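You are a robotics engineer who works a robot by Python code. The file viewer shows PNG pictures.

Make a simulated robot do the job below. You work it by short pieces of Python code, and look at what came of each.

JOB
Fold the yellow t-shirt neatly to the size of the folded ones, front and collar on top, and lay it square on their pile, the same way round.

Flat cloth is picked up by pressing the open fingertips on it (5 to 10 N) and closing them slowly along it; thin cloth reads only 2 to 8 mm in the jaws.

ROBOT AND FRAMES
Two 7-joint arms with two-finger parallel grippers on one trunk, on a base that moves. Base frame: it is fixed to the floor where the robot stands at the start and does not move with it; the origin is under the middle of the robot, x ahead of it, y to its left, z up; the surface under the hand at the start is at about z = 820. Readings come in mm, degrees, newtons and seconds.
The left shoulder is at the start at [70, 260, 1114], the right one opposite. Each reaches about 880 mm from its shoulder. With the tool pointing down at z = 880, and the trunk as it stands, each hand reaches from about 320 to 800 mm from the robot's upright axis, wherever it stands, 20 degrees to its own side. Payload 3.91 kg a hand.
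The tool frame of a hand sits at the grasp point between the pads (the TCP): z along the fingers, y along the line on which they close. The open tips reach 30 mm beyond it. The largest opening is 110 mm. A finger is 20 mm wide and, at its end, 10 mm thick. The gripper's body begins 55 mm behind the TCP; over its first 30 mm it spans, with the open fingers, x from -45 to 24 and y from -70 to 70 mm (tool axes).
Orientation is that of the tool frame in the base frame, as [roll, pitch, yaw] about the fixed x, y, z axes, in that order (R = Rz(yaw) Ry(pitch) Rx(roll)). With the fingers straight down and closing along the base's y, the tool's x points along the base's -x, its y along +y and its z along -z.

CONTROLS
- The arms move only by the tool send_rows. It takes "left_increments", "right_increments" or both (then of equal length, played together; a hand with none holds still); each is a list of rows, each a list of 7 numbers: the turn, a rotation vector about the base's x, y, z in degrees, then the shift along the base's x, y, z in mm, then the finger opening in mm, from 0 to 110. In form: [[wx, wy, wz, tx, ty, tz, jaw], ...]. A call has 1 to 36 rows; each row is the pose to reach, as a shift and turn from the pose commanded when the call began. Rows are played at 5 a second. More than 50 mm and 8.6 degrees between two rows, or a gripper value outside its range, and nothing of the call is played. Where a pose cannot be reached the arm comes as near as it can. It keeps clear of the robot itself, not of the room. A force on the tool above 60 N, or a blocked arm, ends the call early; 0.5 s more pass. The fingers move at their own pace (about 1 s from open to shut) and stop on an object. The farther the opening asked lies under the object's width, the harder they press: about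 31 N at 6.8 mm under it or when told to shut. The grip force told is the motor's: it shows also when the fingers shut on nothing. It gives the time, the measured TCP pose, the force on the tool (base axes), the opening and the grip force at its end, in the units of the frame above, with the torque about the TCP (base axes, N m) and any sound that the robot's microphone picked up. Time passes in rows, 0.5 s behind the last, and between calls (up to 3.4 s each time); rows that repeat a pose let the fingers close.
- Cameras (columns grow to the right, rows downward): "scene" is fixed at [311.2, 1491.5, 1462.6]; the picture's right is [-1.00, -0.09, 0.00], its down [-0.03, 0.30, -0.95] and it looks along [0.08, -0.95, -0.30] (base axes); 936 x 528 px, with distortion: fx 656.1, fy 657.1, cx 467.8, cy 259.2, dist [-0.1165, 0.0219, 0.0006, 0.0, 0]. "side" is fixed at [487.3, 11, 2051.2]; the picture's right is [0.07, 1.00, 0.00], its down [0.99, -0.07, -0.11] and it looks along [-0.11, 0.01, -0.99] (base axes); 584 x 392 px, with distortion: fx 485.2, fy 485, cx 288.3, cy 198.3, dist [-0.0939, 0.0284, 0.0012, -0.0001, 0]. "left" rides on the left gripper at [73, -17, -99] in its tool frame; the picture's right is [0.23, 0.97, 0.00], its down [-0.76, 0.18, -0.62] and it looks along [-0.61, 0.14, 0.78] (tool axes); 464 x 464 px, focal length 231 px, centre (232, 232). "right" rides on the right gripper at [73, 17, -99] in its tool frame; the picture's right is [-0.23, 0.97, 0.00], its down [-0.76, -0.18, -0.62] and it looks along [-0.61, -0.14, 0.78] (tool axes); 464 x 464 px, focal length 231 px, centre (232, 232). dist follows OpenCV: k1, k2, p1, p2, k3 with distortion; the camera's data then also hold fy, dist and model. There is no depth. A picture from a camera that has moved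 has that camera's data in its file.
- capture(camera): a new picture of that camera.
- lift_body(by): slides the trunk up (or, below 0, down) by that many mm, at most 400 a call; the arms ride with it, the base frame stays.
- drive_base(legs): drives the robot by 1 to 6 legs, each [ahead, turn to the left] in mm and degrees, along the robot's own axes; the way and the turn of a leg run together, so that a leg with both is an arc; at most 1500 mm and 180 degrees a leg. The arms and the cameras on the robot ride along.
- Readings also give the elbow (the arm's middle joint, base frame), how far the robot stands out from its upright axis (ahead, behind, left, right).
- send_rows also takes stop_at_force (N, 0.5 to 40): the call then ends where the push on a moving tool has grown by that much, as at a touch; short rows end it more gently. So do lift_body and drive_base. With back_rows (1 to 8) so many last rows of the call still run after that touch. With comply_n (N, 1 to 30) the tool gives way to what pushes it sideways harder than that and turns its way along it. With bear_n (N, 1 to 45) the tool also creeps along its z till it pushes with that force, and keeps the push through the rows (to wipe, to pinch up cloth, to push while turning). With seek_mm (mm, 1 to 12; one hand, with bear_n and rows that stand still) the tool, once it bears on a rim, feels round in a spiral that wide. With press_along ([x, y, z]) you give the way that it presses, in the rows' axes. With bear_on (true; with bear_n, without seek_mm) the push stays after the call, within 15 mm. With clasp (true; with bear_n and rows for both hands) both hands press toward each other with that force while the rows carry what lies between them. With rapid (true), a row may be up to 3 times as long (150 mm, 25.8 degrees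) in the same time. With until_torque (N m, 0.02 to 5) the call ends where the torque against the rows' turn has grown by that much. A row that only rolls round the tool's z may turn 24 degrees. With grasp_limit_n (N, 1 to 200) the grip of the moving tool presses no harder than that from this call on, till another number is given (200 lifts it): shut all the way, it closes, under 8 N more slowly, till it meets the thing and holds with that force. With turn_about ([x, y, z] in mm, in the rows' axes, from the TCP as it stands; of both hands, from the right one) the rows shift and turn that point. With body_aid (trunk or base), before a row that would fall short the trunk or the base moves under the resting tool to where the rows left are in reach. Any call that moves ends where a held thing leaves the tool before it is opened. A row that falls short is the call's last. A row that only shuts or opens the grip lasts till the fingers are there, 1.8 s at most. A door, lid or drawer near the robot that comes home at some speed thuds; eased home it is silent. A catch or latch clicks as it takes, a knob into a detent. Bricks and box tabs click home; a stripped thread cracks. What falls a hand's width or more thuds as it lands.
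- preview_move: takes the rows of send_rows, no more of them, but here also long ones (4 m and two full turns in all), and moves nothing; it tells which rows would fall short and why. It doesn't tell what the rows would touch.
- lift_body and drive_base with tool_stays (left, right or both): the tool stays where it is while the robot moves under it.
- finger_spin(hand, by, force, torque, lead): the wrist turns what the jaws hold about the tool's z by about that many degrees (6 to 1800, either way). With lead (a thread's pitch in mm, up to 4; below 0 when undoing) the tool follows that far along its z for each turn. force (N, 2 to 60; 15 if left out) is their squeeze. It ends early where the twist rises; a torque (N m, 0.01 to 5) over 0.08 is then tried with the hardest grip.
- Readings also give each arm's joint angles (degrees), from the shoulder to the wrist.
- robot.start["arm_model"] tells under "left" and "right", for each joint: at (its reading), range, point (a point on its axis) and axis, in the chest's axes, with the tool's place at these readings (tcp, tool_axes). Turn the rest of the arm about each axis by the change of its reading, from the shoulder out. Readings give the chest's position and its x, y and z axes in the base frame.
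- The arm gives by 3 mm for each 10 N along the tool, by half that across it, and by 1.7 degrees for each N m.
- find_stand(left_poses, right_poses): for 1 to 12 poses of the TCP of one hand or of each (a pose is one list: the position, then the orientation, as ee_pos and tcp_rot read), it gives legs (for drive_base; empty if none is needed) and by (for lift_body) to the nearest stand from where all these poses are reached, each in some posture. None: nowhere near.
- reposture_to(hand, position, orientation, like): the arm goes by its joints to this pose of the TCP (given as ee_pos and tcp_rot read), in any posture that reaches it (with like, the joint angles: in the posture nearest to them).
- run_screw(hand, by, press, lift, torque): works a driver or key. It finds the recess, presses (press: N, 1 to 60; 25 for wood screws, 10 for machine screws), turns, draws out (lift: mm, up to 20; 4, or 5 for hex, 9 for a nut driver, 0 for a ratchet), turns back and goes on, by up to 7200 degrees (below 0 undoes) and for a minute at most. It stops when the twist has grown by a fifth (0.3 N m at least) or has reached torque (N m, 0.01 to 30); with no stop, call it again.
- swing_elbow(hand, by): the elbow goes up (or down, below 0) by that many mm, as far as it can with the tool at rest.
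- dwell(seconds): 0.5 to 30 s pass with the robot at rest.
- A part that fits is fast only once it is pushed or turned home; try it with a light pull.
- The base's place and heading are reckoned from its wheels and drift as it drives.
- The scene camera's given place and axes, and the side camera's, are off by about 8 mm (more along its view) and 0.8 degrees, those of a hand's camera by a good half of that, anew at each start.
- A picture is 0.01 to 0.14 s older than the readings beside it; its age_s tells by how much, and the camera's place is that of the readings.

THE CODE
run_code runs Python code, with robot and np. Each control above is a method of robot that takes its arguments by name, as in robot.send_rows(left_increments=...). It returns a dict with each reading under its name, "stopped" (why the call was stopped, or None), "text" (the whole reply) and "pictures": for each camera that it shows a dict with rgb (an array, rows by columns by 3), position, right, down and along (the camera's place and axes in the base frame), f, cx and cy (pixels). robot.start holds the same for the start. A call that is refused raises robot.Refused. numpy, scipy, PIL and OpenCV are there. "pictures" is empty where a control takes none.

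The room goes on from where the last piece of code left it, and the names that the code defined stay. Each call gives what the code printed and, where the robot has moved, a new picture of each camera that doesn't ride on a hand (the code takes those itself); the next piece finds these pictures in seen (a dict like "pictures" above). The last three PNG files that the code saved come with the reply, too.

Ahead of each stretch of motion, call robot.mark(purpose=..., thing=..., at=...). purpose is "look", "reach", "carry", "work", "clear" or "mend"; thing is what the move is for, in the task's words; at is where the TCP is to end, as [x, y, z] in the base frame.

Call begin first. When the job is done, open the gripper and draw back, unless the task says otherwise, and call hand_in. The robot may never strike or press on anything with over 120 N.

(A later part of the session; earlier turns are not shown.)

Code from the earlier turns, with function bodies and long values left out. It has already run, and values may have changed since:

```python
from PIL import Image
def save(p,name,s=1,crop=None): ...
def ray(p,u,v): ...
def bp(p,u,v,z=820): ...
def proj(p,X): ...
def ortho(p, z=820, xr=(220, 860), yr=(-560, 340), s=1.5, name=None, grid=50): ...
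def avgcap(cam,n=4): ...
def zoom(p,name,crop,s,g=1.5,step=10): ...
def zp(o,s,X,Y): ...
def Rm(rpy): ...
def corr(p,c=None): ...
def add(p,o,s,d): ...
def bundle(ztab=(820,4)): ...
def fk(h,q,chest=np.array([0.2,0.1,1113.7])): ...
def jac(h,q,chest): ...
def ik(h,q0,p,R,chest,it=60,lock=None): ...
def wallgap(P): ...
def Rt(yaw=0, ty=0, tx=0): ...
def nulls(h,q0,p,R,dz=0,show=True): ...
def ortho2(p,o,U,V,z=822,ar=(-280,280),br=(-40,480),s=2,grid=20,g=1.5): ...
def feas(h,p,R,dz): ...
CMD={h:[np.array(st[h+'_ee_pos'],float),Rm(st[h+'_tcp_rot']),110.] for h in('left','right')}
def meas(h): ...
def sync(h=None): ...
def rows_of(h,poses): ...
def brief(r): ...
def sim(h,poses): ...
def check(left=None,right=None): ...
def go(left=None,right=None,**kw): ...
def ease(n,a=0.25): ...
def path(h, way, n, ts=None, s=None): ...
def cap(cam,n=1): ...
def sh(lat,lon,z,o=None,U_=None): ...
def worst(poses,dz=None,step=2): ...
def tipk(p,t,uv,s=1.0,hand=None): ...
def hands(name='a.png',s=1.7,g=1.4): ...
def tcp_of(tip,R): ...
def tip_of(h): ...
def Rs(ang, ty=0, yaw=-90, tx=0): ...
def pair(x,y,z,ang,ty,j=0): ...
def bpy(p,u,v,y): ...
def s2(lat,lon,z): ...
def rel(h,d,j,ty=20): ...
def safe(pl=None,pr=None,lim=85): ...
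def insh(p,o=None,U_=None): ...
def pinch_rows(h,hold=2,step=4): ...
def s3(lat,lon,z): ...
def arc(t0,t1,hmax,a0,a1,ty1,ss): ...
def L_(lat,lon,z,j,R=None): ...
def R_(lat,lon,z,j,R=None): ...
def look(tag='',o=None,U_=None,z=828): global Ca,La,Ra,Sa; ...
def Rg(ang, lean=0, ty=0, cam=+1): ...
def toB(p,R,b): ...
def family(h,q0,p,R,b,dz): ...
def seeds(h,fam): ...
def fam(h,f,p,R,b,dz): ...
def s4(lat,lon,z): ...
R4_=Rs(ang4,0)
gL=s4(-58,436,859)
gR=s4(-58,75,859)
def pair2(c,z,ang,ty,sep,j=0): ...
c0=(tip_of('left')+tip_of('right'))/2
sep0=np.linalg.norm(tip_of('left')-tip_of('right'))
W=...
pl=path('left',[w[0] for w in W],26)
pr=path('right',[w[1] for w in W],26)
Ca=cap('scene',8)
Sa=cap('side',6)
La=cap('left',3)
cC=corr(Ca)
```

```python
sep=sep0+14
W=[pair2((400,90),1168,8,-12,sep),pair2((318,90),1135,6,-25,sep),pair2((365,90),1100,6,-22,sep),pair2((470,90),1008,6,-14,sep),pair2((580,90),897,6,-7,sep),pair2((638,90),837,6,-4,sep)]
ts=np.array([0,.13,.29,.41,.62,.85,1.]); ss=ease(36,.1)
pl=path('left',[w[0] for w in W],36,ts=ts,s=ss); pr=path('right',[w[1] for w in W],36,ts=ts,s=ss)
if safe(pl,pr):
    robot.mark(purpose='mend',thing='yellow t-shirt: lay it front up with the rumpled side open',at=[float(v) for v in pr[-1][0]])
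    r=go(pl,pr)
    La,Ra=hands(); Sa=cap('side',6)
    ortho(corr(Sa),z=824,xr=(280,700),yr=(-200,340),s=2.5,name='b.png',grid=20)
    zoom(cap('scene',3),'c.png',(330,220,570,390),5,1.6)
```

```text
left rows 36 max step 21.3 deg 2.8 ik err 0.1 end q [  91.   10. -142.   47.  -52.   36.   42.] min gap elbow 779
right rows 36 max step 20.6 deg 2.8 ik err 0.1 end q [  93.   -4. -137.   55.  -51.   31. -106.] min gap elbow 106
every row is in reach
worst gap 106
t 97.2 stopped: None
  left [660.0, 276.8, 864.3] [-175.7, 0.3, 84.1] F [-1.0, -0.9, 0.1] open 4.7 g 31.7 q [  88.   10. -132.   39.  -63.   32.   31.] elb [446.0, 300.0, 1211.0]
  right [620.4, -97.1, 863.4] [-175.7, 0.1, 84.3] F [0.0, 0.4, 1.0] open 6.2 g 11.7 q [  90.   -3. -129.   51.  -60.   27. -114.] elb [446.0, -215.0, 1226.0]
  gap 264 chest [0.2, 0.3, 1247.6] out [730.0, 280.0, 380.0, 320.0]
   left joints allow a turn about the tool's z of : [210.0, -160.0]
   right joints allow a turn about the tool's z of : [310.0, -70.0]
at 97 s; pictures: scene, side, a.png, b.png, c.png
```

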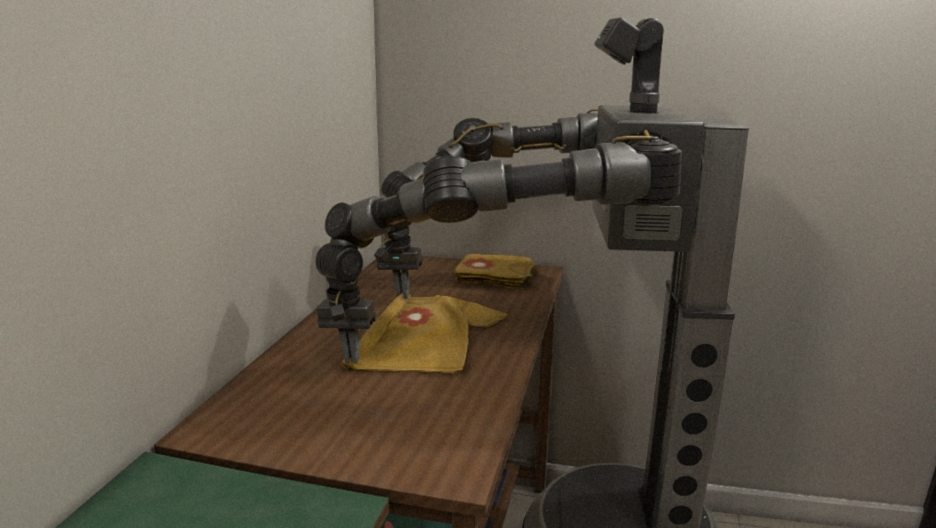

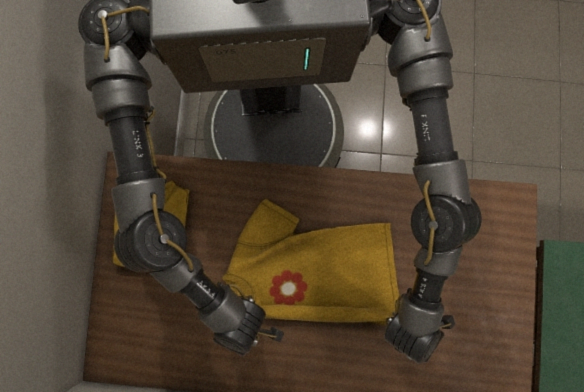

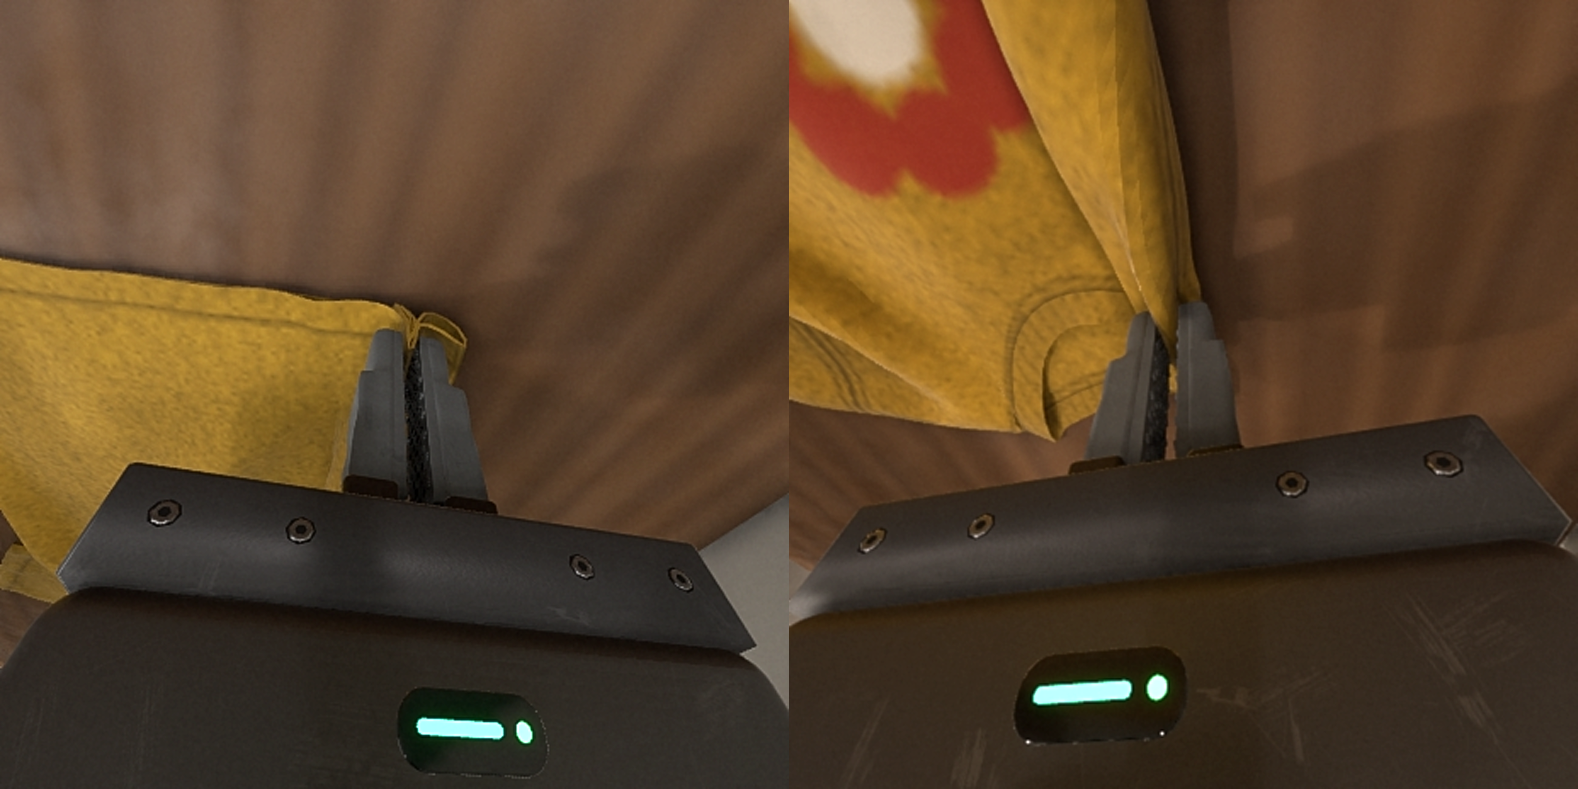

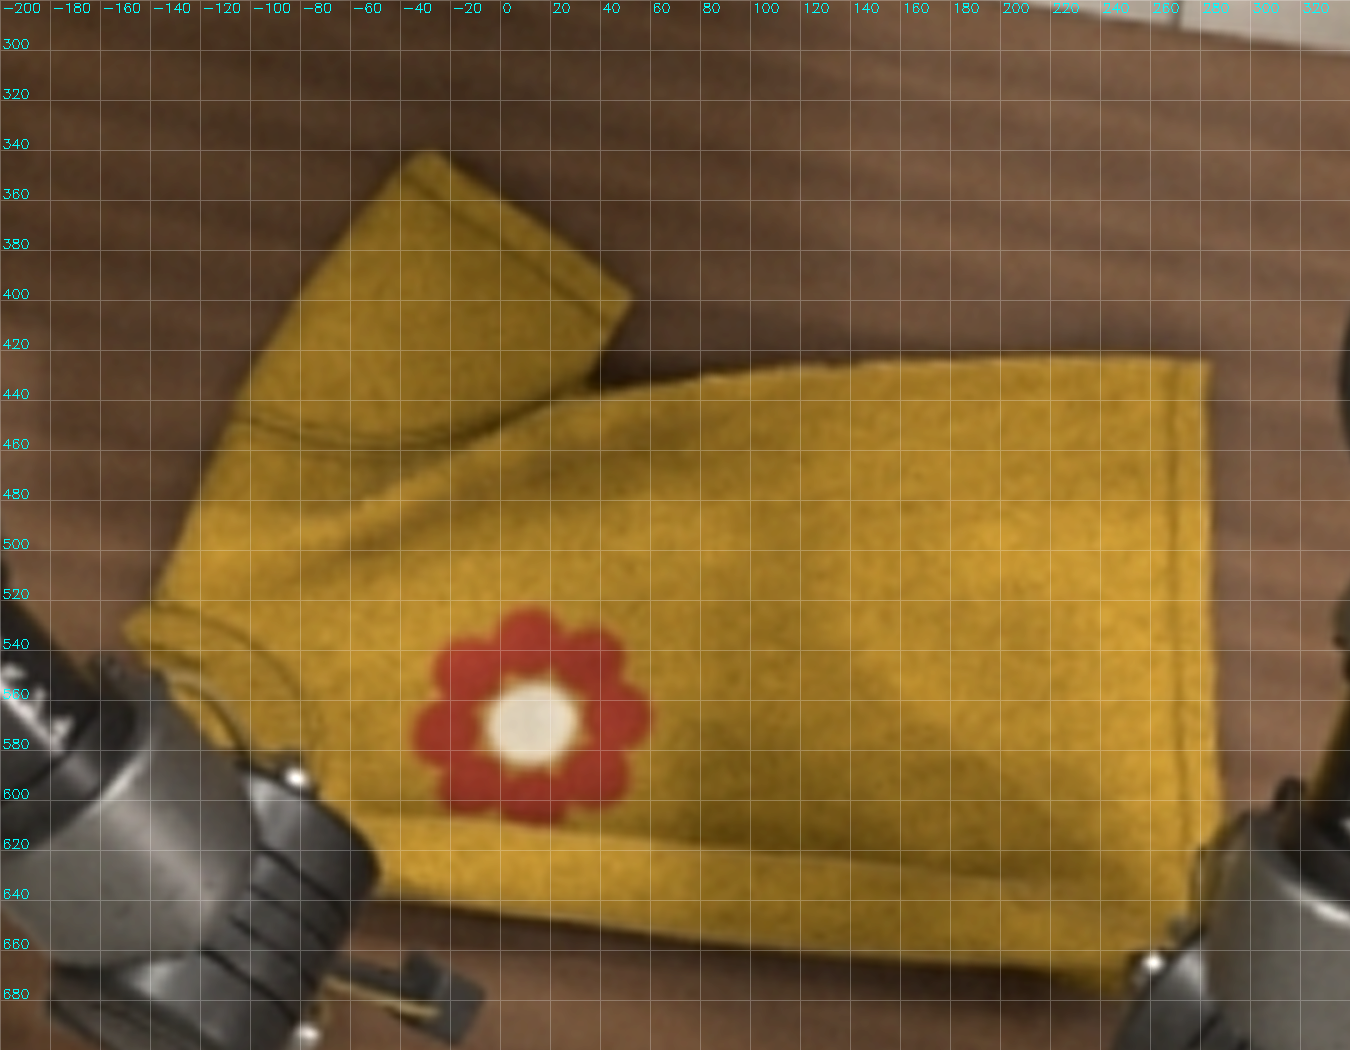

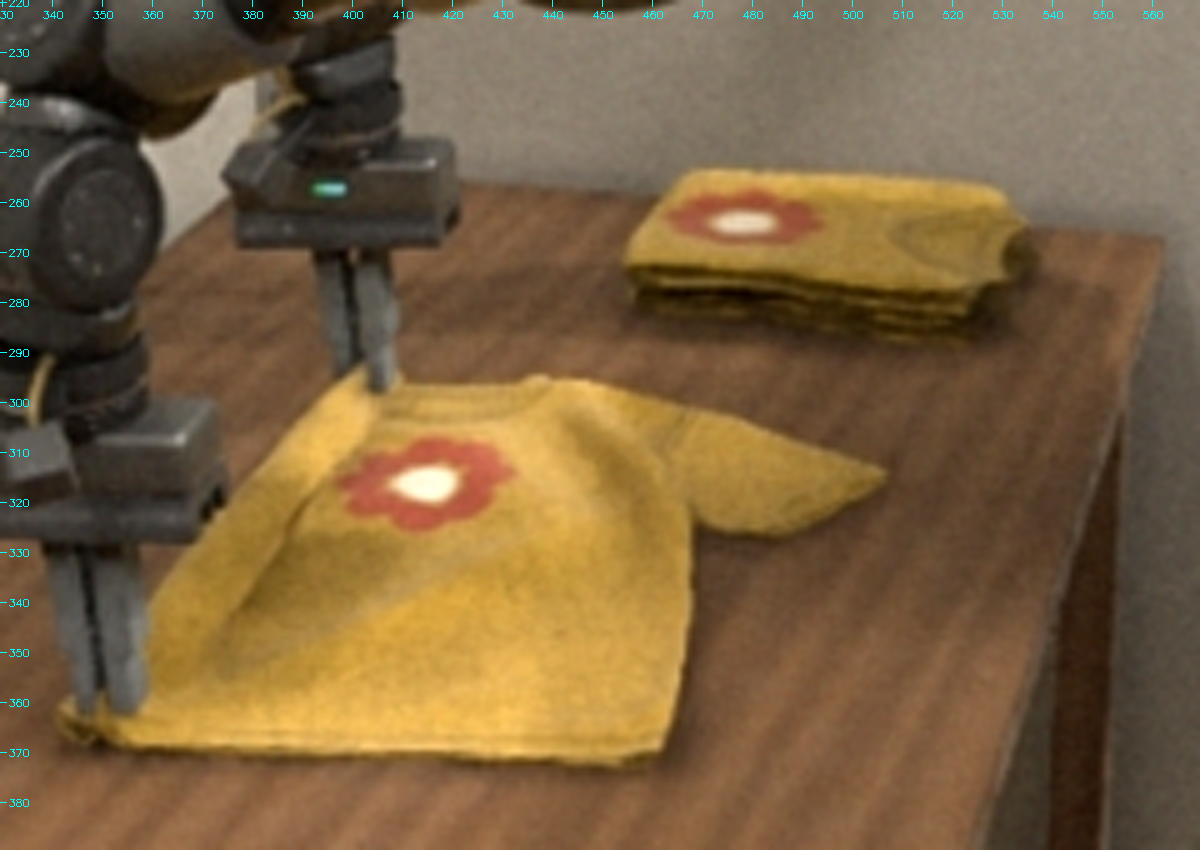

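```python
sync()
def rel2(h,d,j,ang=6,ty=-4):
    R=Rs(ang,ty); return (tcp_of(tip_of(h)+np.array(d,float),R),R,j)
a={h:[rel2(h,[0,0,1],14),rel2(h,[0,0,3],26),rel2(h,[0,0,6],38),rel2(h,[0,0,14],44),rel2(h,[-2,0,27],44,5.5,-3),rel2(h,[-8,0,41],44,5,-2)] for h in CMD}
tg={'left':np.array([497,271,886.]),'right':np.array([495.3,-108,890.])}; an={'left':-1.5,'right':0.5}
b={}
for h in CMD:
    keep=CMD[h]; CMD[h]=list(a[h][-1]); p0=CMD[h][0]
    b[h]=path(h,[(p0+(tg[h]-p0)*[.4,.4,0]+[0,0,10],Rs(3,-1),44),(tg[h],Rs(an[h],0),45)],10,s=np.sin(np.linspace(0,1,11)[1:]*np.pi/2)*.5+np.linspace(0,1,11)[1:]*.5); CMD[h]=keep
pl=a['left']+b['left']; pr=a['right']+b['right']
if safe(pl,pr):
    robot.mark(purpose='reach',thing='yellow t-shirt: shoulder and hem on the near fold line',at=[float(v) for v in pr[-1][0]])
    r=go(pl,pr)
    La,Ra=hands(); Sa=cap('side',6)
    Image.fromarray(np.hstack([ortho(corr(Ra),z=824,xr=(400,600),yr=(-180,0),s=4,grid=10),ortho(corr(La),z=824,xr=(400,600),yr=(160,340),s=4,grid=10)])).save('b.png')
    ortho(corr(Sa),z=824,xr=(300,720),yr=(-200,340),s=2.4,name='c.png',grid=20)
```

```text
left rows 16 max step 21.1 deg 1.1 ik err 0.1 end q [  93.   36. -116.  104.  -66.   -3.   68.] min gap elbow 776
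right rows 16 max step 16.3 deg 1.1 ik err 0.1 end q [  95.   11. -119.   99.  -61.    1.  -93.] min gap elbow 172
every row is in reach
worst gap 151
t 101.0 stopped: None
  left [497.2, 270.7, 886.5] [-179.9, -0.2, 91.7] F [-0.3, -0.3, 0.2] open 44.2 g 0.0 q [  92.   35. -116.  103.  -66.   -4.   68.] elb [395.0, 456.0, 1250.0]
  right [495.2, -107.7, 890.2] [179.8, -0.1, 89.2] F [0.2, 0.0, 0.2] open 43.4 g 0.1 q [  95.   12. -119.   99.  -61.    1.  -93.] elb [446.0, -309.0, 1269.0]
  gap 171 chest [0.2, 0.2, 1250.0] out [560.0, 280.0, 530.0, 380.0]
   left joints allow a turn about the tool's z of : [240.0, -100.0]
   right joints allow a turn about the tool's z of : [270.0, -90.0]
at 101 s; pictures: scene, side, a.png, b.png, c.png
```

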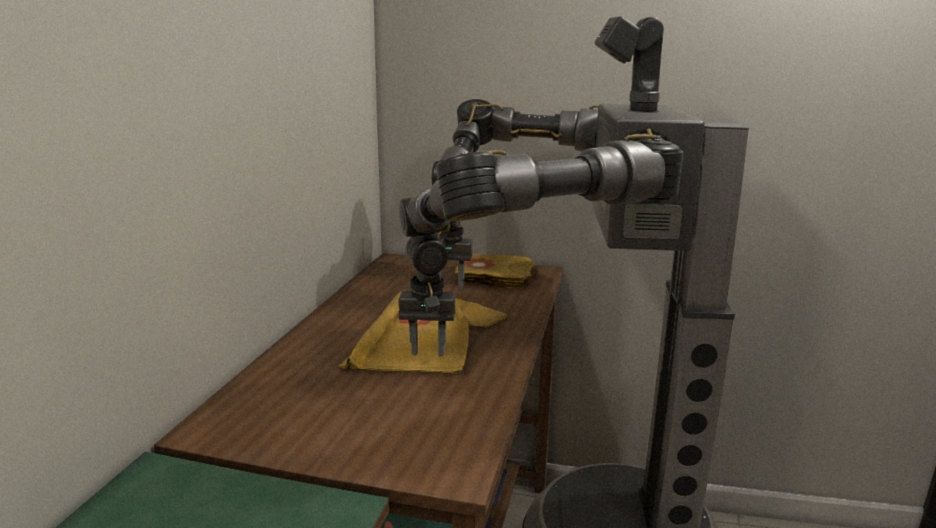

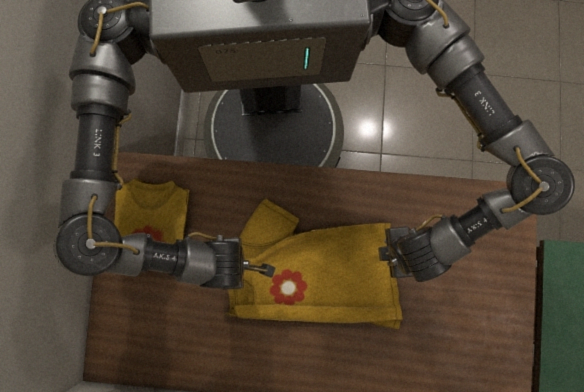

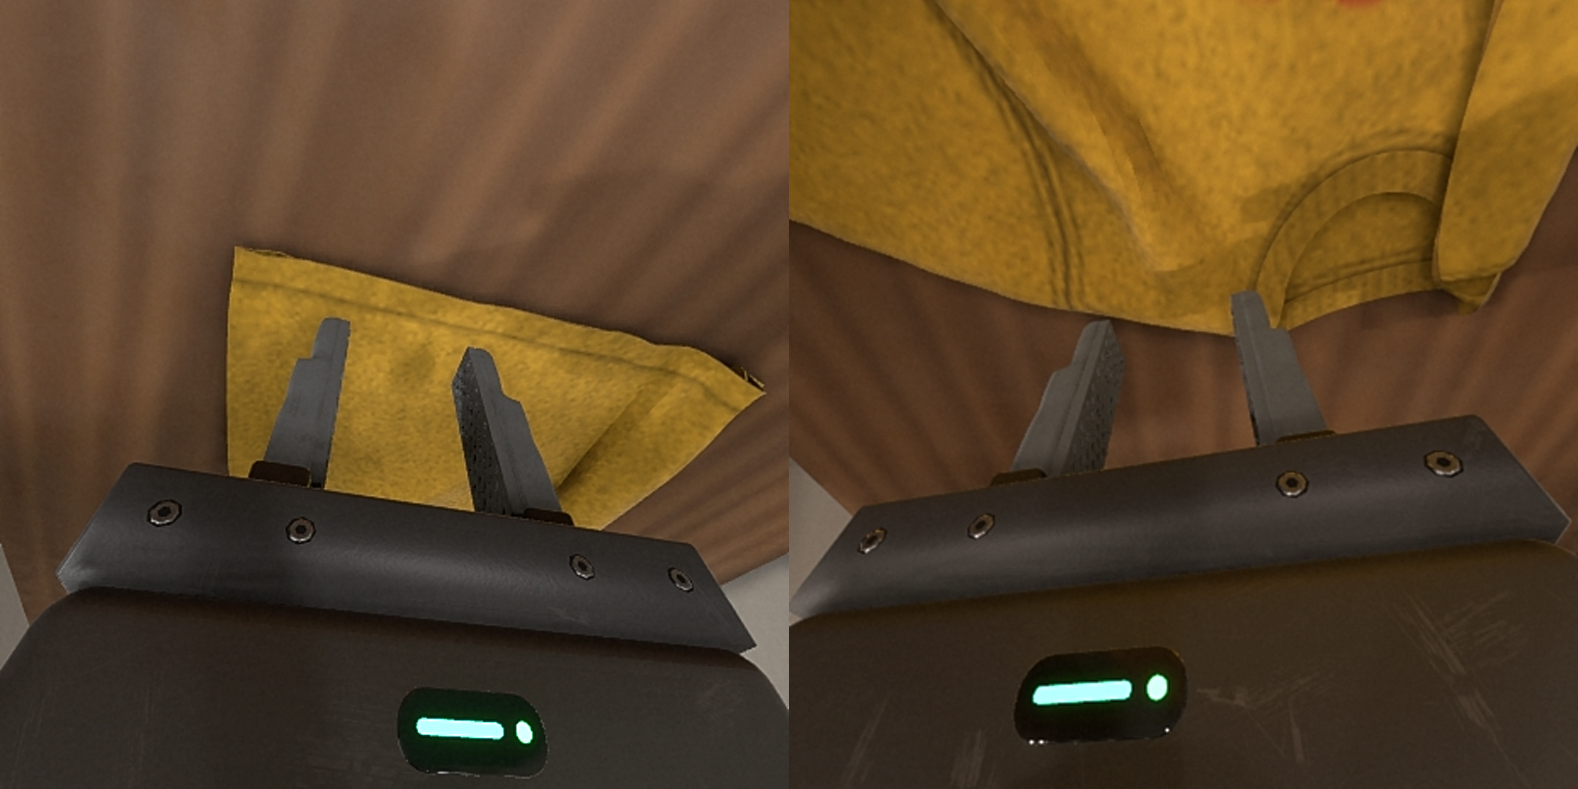

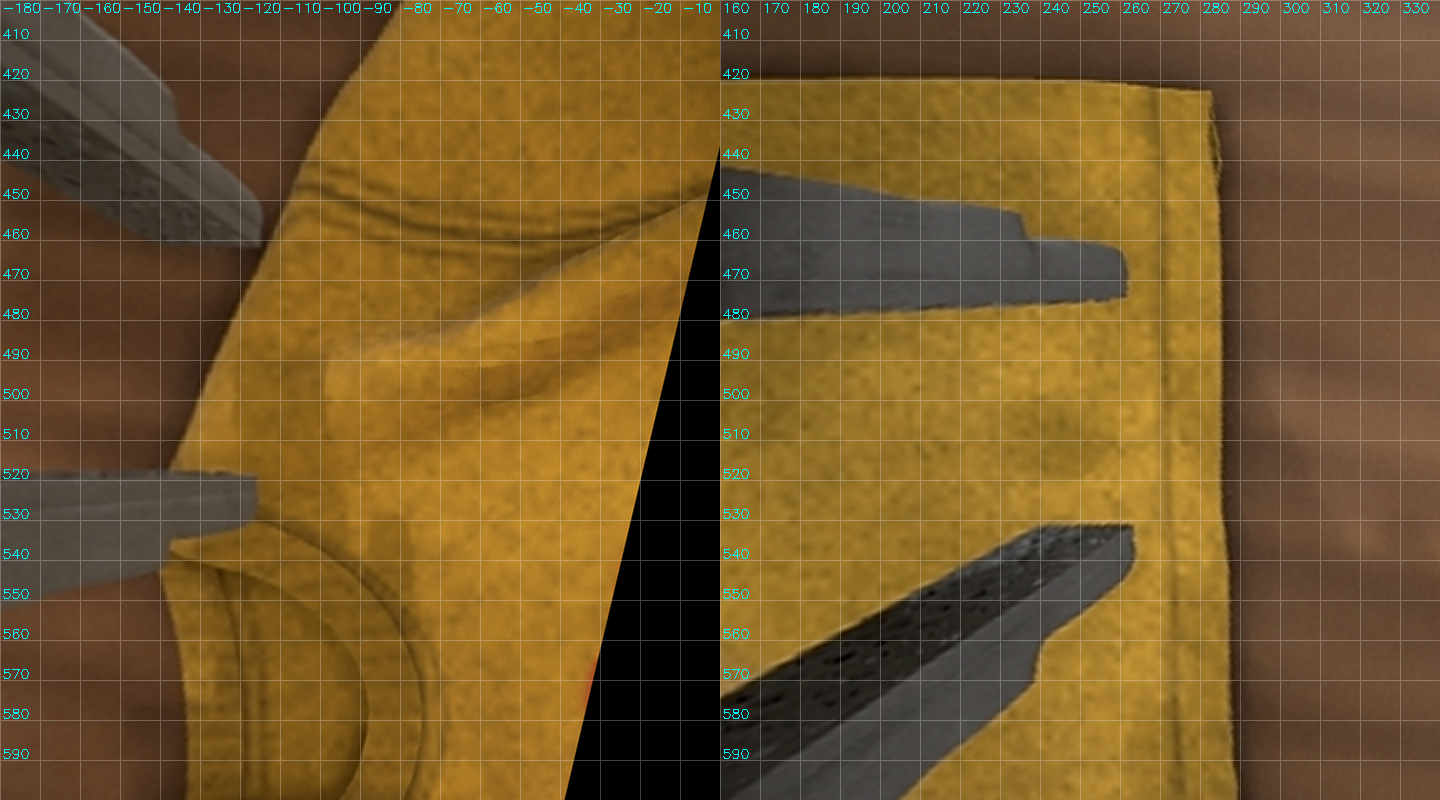

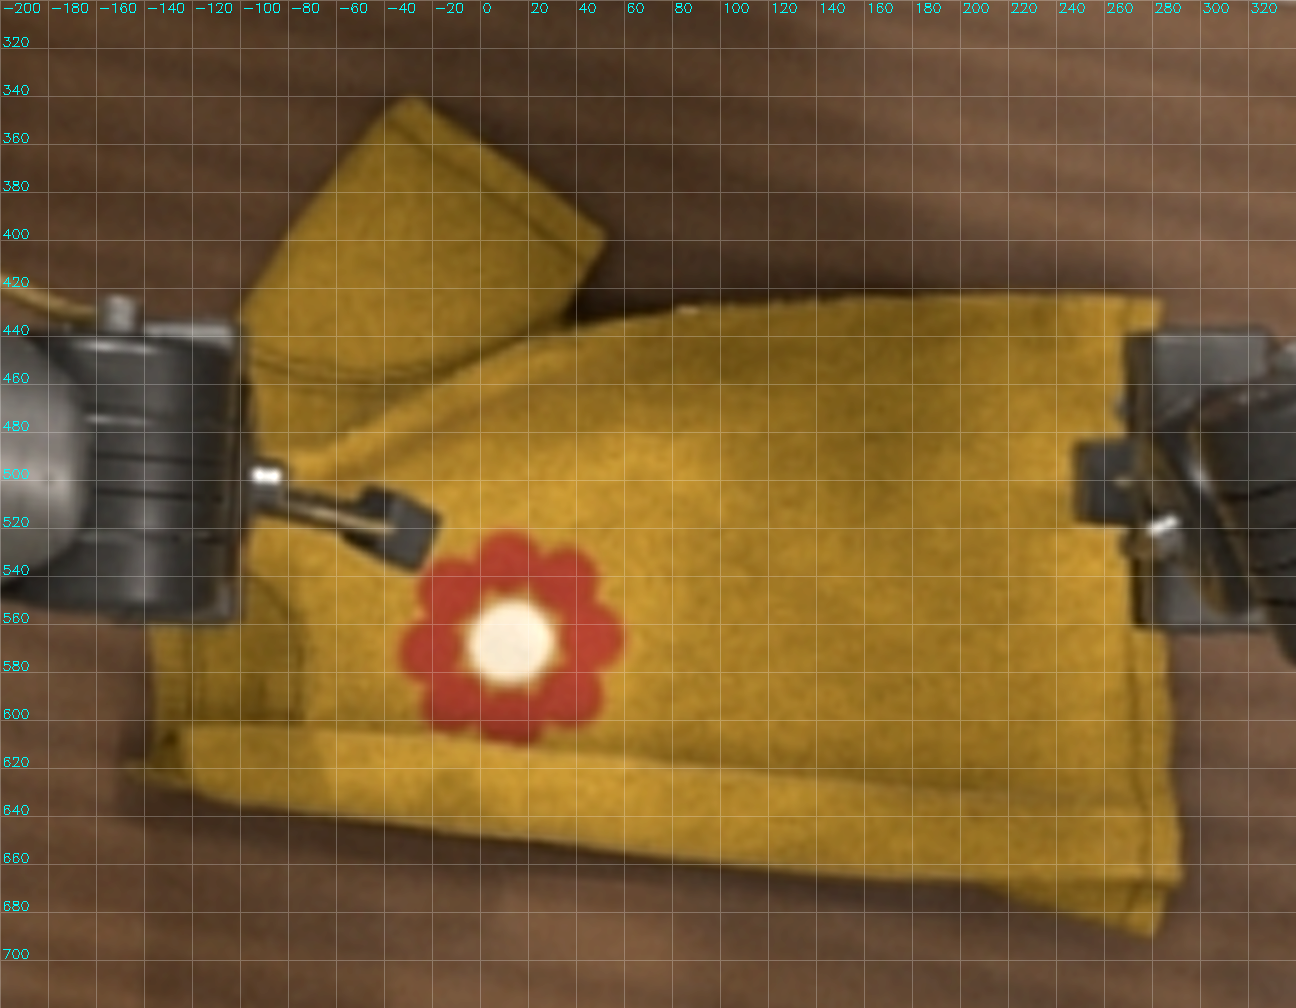

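```python
La=cap('left',6); zoom(La,'a.png',(120,125,300,215),8,1.9)
zoom(La,'b.png',(290,165,464,260),8,1.9)
zoom(cap('scene',8),'c.png',(335,340,480,385),10,1.9)
```

```text
at 101 s; pictures: a.png, b.png, c.png
```

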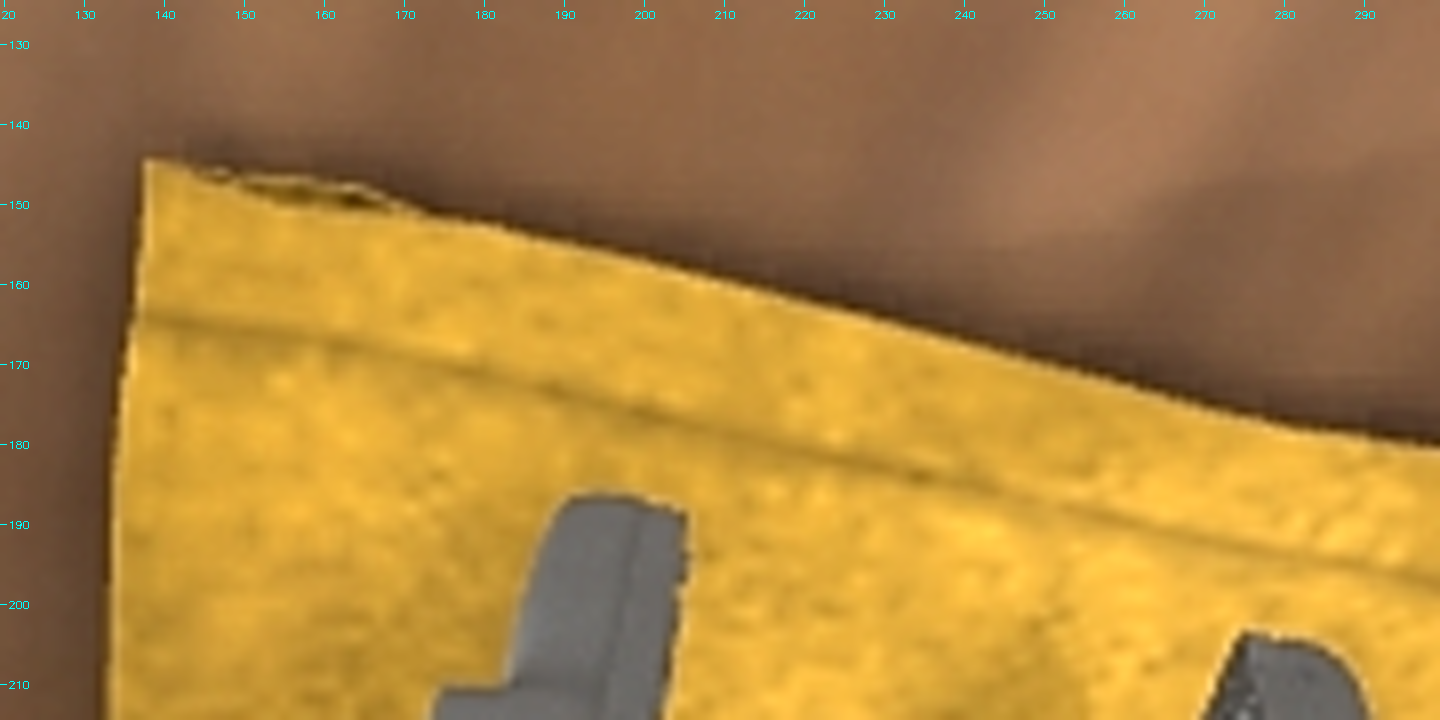

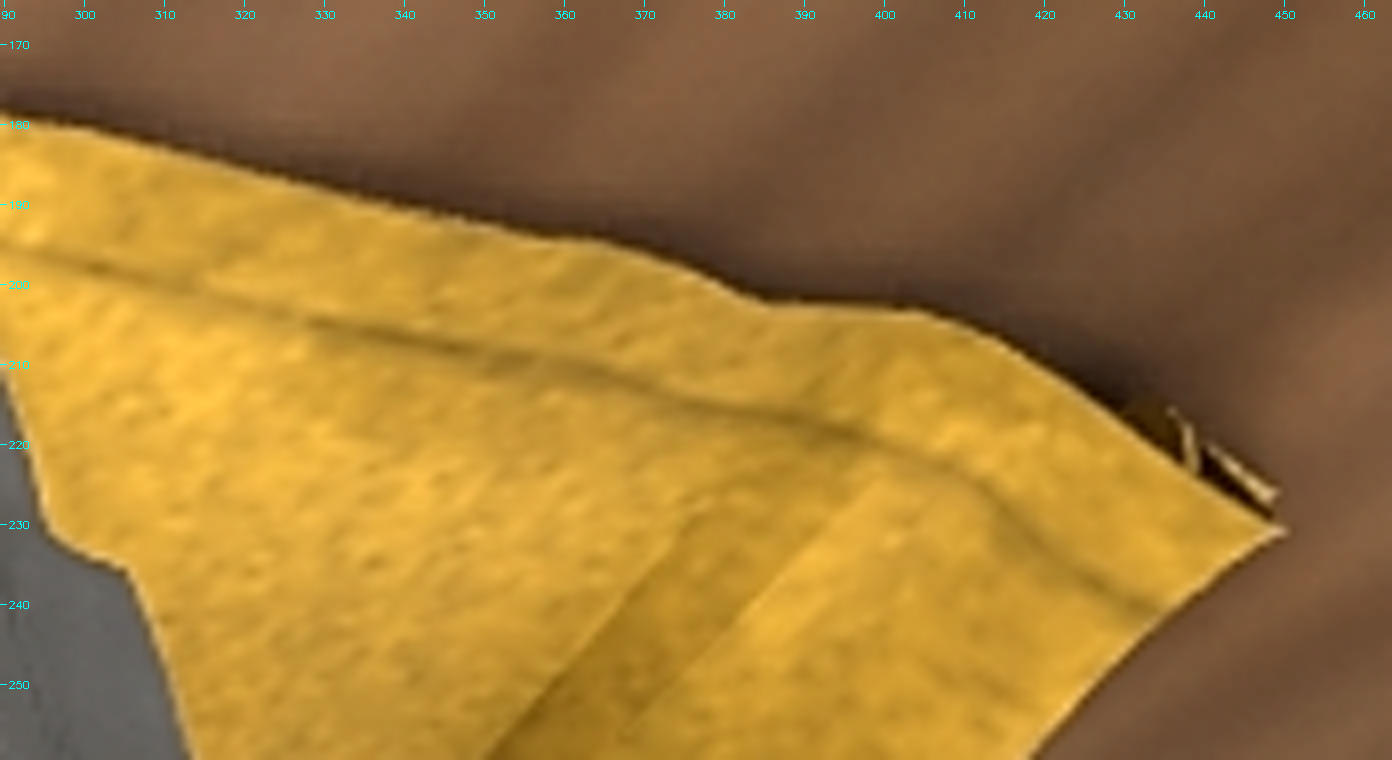

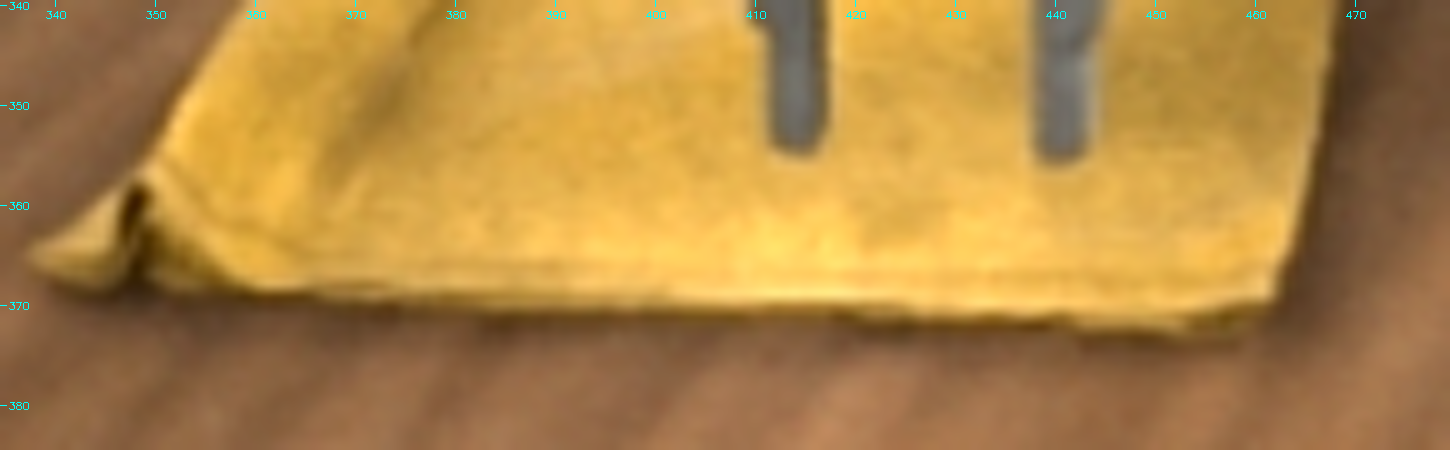

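```python
gL=np.array([496.5,268,855.]); gR=np.array([495,-107.5,855.])
robot.mark(purpose='reach',thing='yellow t-shirt: pinch the near fold line at shoulder and hem',at=[float(v) for v in gR-[0,0,3]])
r=go(path('left',[(gL,Rs(-1.5,0),45)],6),path('right',[(gR,Rs(0.5,0),45)],6))
r=go(pinch_rows('left',3),pinch_rows('right',3),bear_n=8)
La,Ra=hands()
zoom(cap('left',3),'b.png',(190,150,310,240),9,1.8)
zoom(cap('side',4),'c.png',(200,185,420,345),6,1.9,step=0)
```

```text
t 102.7 stopped: None
  left [497.1, 268.6, 855.0] [-179.8, -0.2, 91.7] F [-0.5, -0.1, 0.1] open 44.2 g 0.0 q [  89.   34. -116.  100.  -64.   -6.   67.] elb [398.0, 450.0, 1228.0]
  right [495.6, -107.7, 855.4] [179.8, -0.1, 89.2] F [0.0, 0.1, 0.0] open 43.4 g 0.1 q [  91.   11. -121.   95.  -59.   -2.  -96.] elb [447.0, -304.0, 1242.0]
  gap 176 chest [0.2, 0.2, 1250.0] out [560.0, 280.0, 530.0, 380.0]
   left joints allow a turn about the tool's z of : [240.0, -110.0]
   right joints allow a turn about the tool's z of : [270.0, -80.0]
t 110.4 stopped: None
  left [496.2, 267.6, 852.3] [-179.9, -0.2, 91.5] F [-0.2, 0.6, 6.8] open 4.4 g 6.9 q [  88.   34. -116.  100.  -64.   -6.   66.] elb [398.0, 450.0, 1225.0]
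  right [495.0, -107.0, 852.3] [179.5, 0.1, 89.6] F [-0.5, -0.8, 10.4] open 5.2 g 4.4 q [  91.   10. -121.   95.  -59.   -2.  -96.] elb [447.0, -302.0, 1239.0]
  gap 178 chest [-1.1, -0.0, 1250.0] out [560.0, 280.0, 530.0, 370.0]
   left_mean force : [-0.52, 0.67, 7.57]
   right_mean force : [0.24, -0.09, 7.65]
   left joints allow a turn about the tool's z of : [240.0, -110.0]
   right joints allow a turn about the tool's z of : [270.0, -80.0]
at 110 s; pictures: scene, side, a.png, b.png, c.png
```

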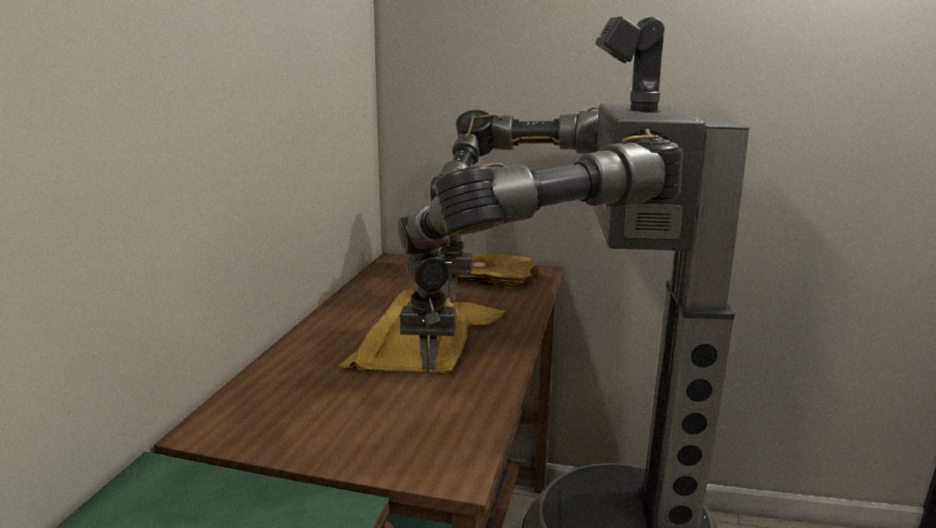

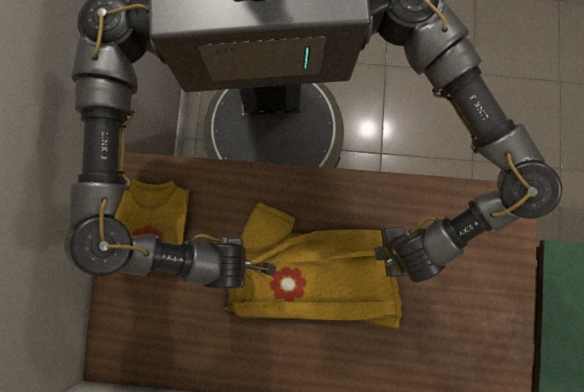

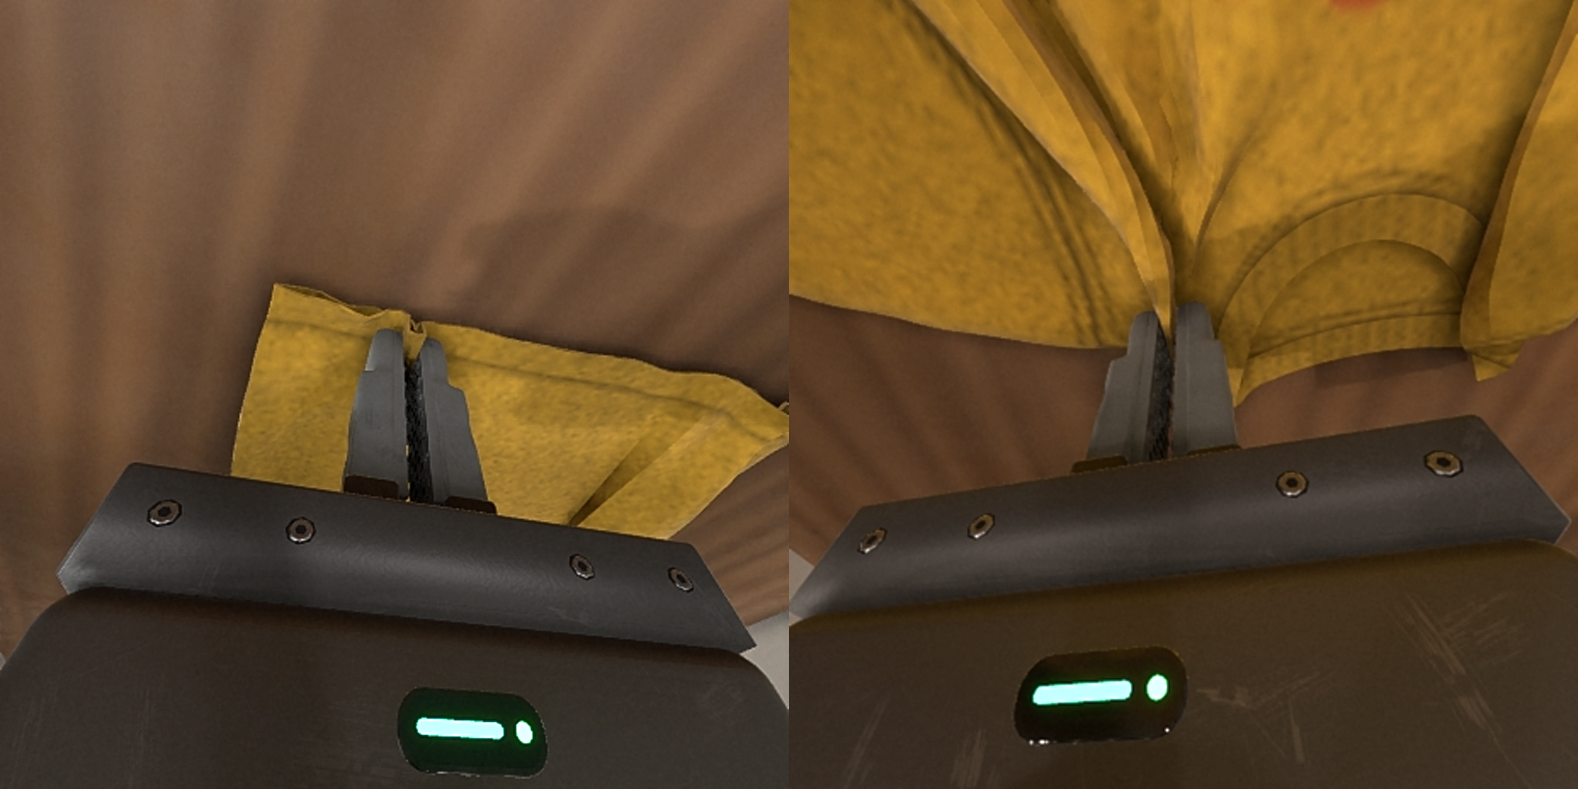

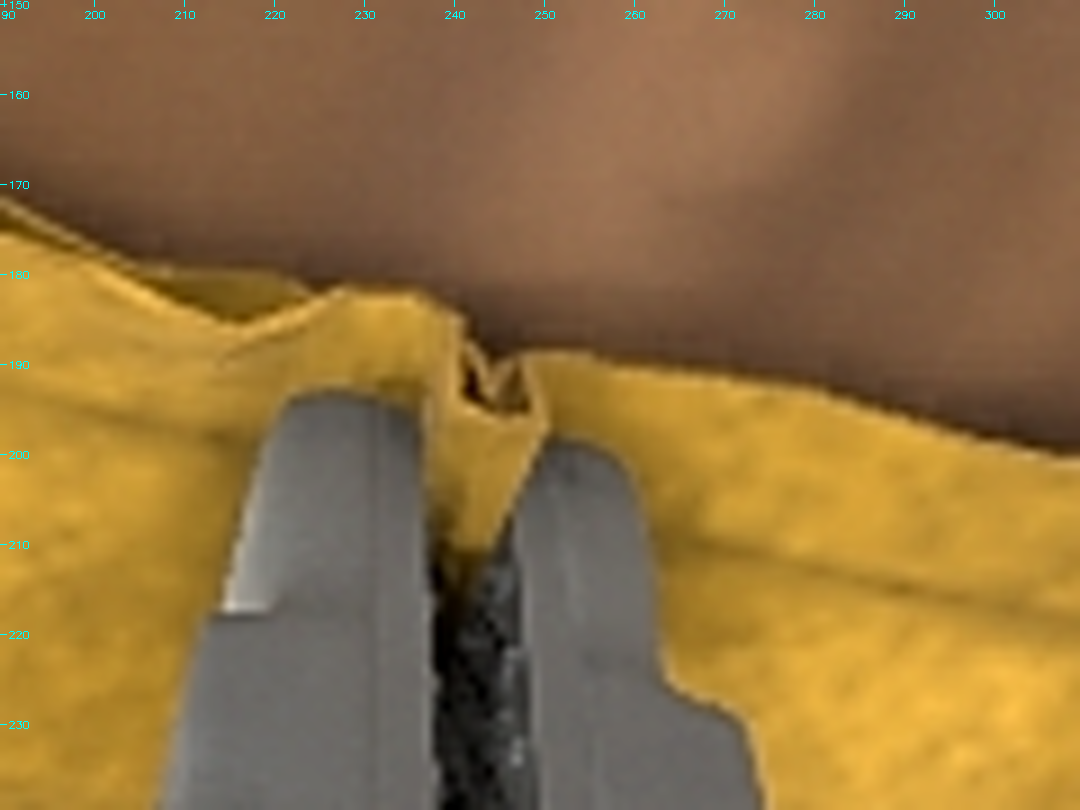

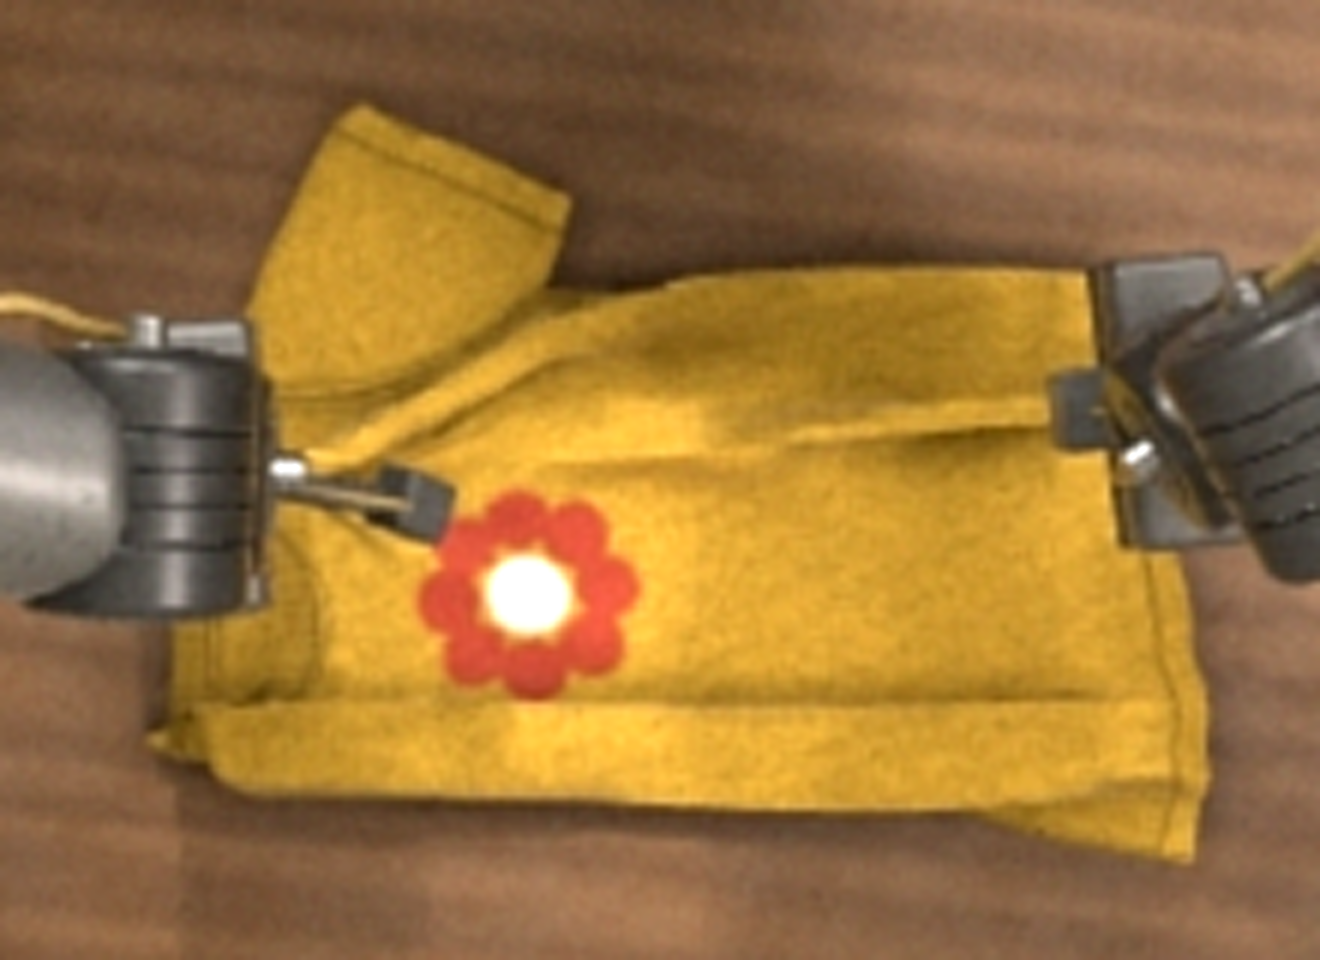

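```python
sync()
c0=(tip_of('left')+tip_of('right'))/2; sep0=np.linalg.norm(tip_of('left')-tip_of('right')); print(c0,sep0)
ang5=30.; U5=np.array([np.sin(np.radians(ang5)),np.cos(np.radians(ang5))]); V5=np.array([U5[1],-U5[0]]); c5=np.array([482.,70.])
o5=c5-225*U5
def s5(lat,lon,z): return sh(lat,lon,z,o5,U5)
def pz(lat,z,ty,sep=390.,j=0): return pair2(s5(lat,238.5,0)[:2],z,ang5,ty,sep,j)
W=[pair2(c0,835,0,0,sep0+2),pair2(c0,900,0.5,0,sep0+12),pair2((492,82),1030,5,-4,389),pair2((460,100),1140,19,-12,390),pz(-100,1178,-18)]
ts=np.array([0,.06,.22,.5,.78,1.]); ss=ease(30,.2)
pl=path('left',[w[0] for w in W],30,ts=ts,s=ss); pr=path('right',[w[1] for w in W],30,ts=ts,s=ss)
if safe(pl,pr):
    robot.mark(purpose='work',thing='yellow t-shirt: lift by the fold line so the side falls behind',at=[float(v) for v in pr[-1][0]])
    r=go(pl,pr,grasp_limit_n=28)
    La,Ra=hands(); Ca=cap('scene',5); zoom(Ca,'c.png',(360,110,570,350),5,1.7)
```

```text
[495.70317051  80.32456431 822.30070823] 374.75853854398775
left rows 30 max step 18.9 deg 2.2 ik err 0.1 end q [ 136.   16. -140.   86.  -84.   53.   14.] min gap elbow 803
right rows 30 max step 20.4 deg 2.2 ik err 0.1 end q [121.  16. -82. 124. -67.  44. -27.] min gap elbow 125
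every row is in reach
worst gap 123
t 116.9 stopped: None
  left [508.7, 295.9, 1202.4] [-162.0, 0.2, 60.0] F [-1.2, -0.7, 0.2] open 4.4 g 5.9 q [ 138.   14. -146.   89.  -76.   56.   18.] elb [337.0, 334.0, 1509.0]
  right [313.9, -42.0, 1202.7] [-161.4, 0.0, 60.0] F [0.5, 0.9, -0.2] open 3.4 g 31.0 q [122.  17. -85. 125. -63.  44. -26.] elb [383.0, -341.0, 1449.0]
  gap 131 chest [0.5, -0.1, 1249.5] out [620.0, 280.0, 410.0, 410.0]
   left joints allow a turn about the tool's z of : [190.0, -150.0]
   right joints allow a turn about the tool's z of : [200.0, -140.0]
at 118 s; pictures: scene, side, a.png, c.png
```

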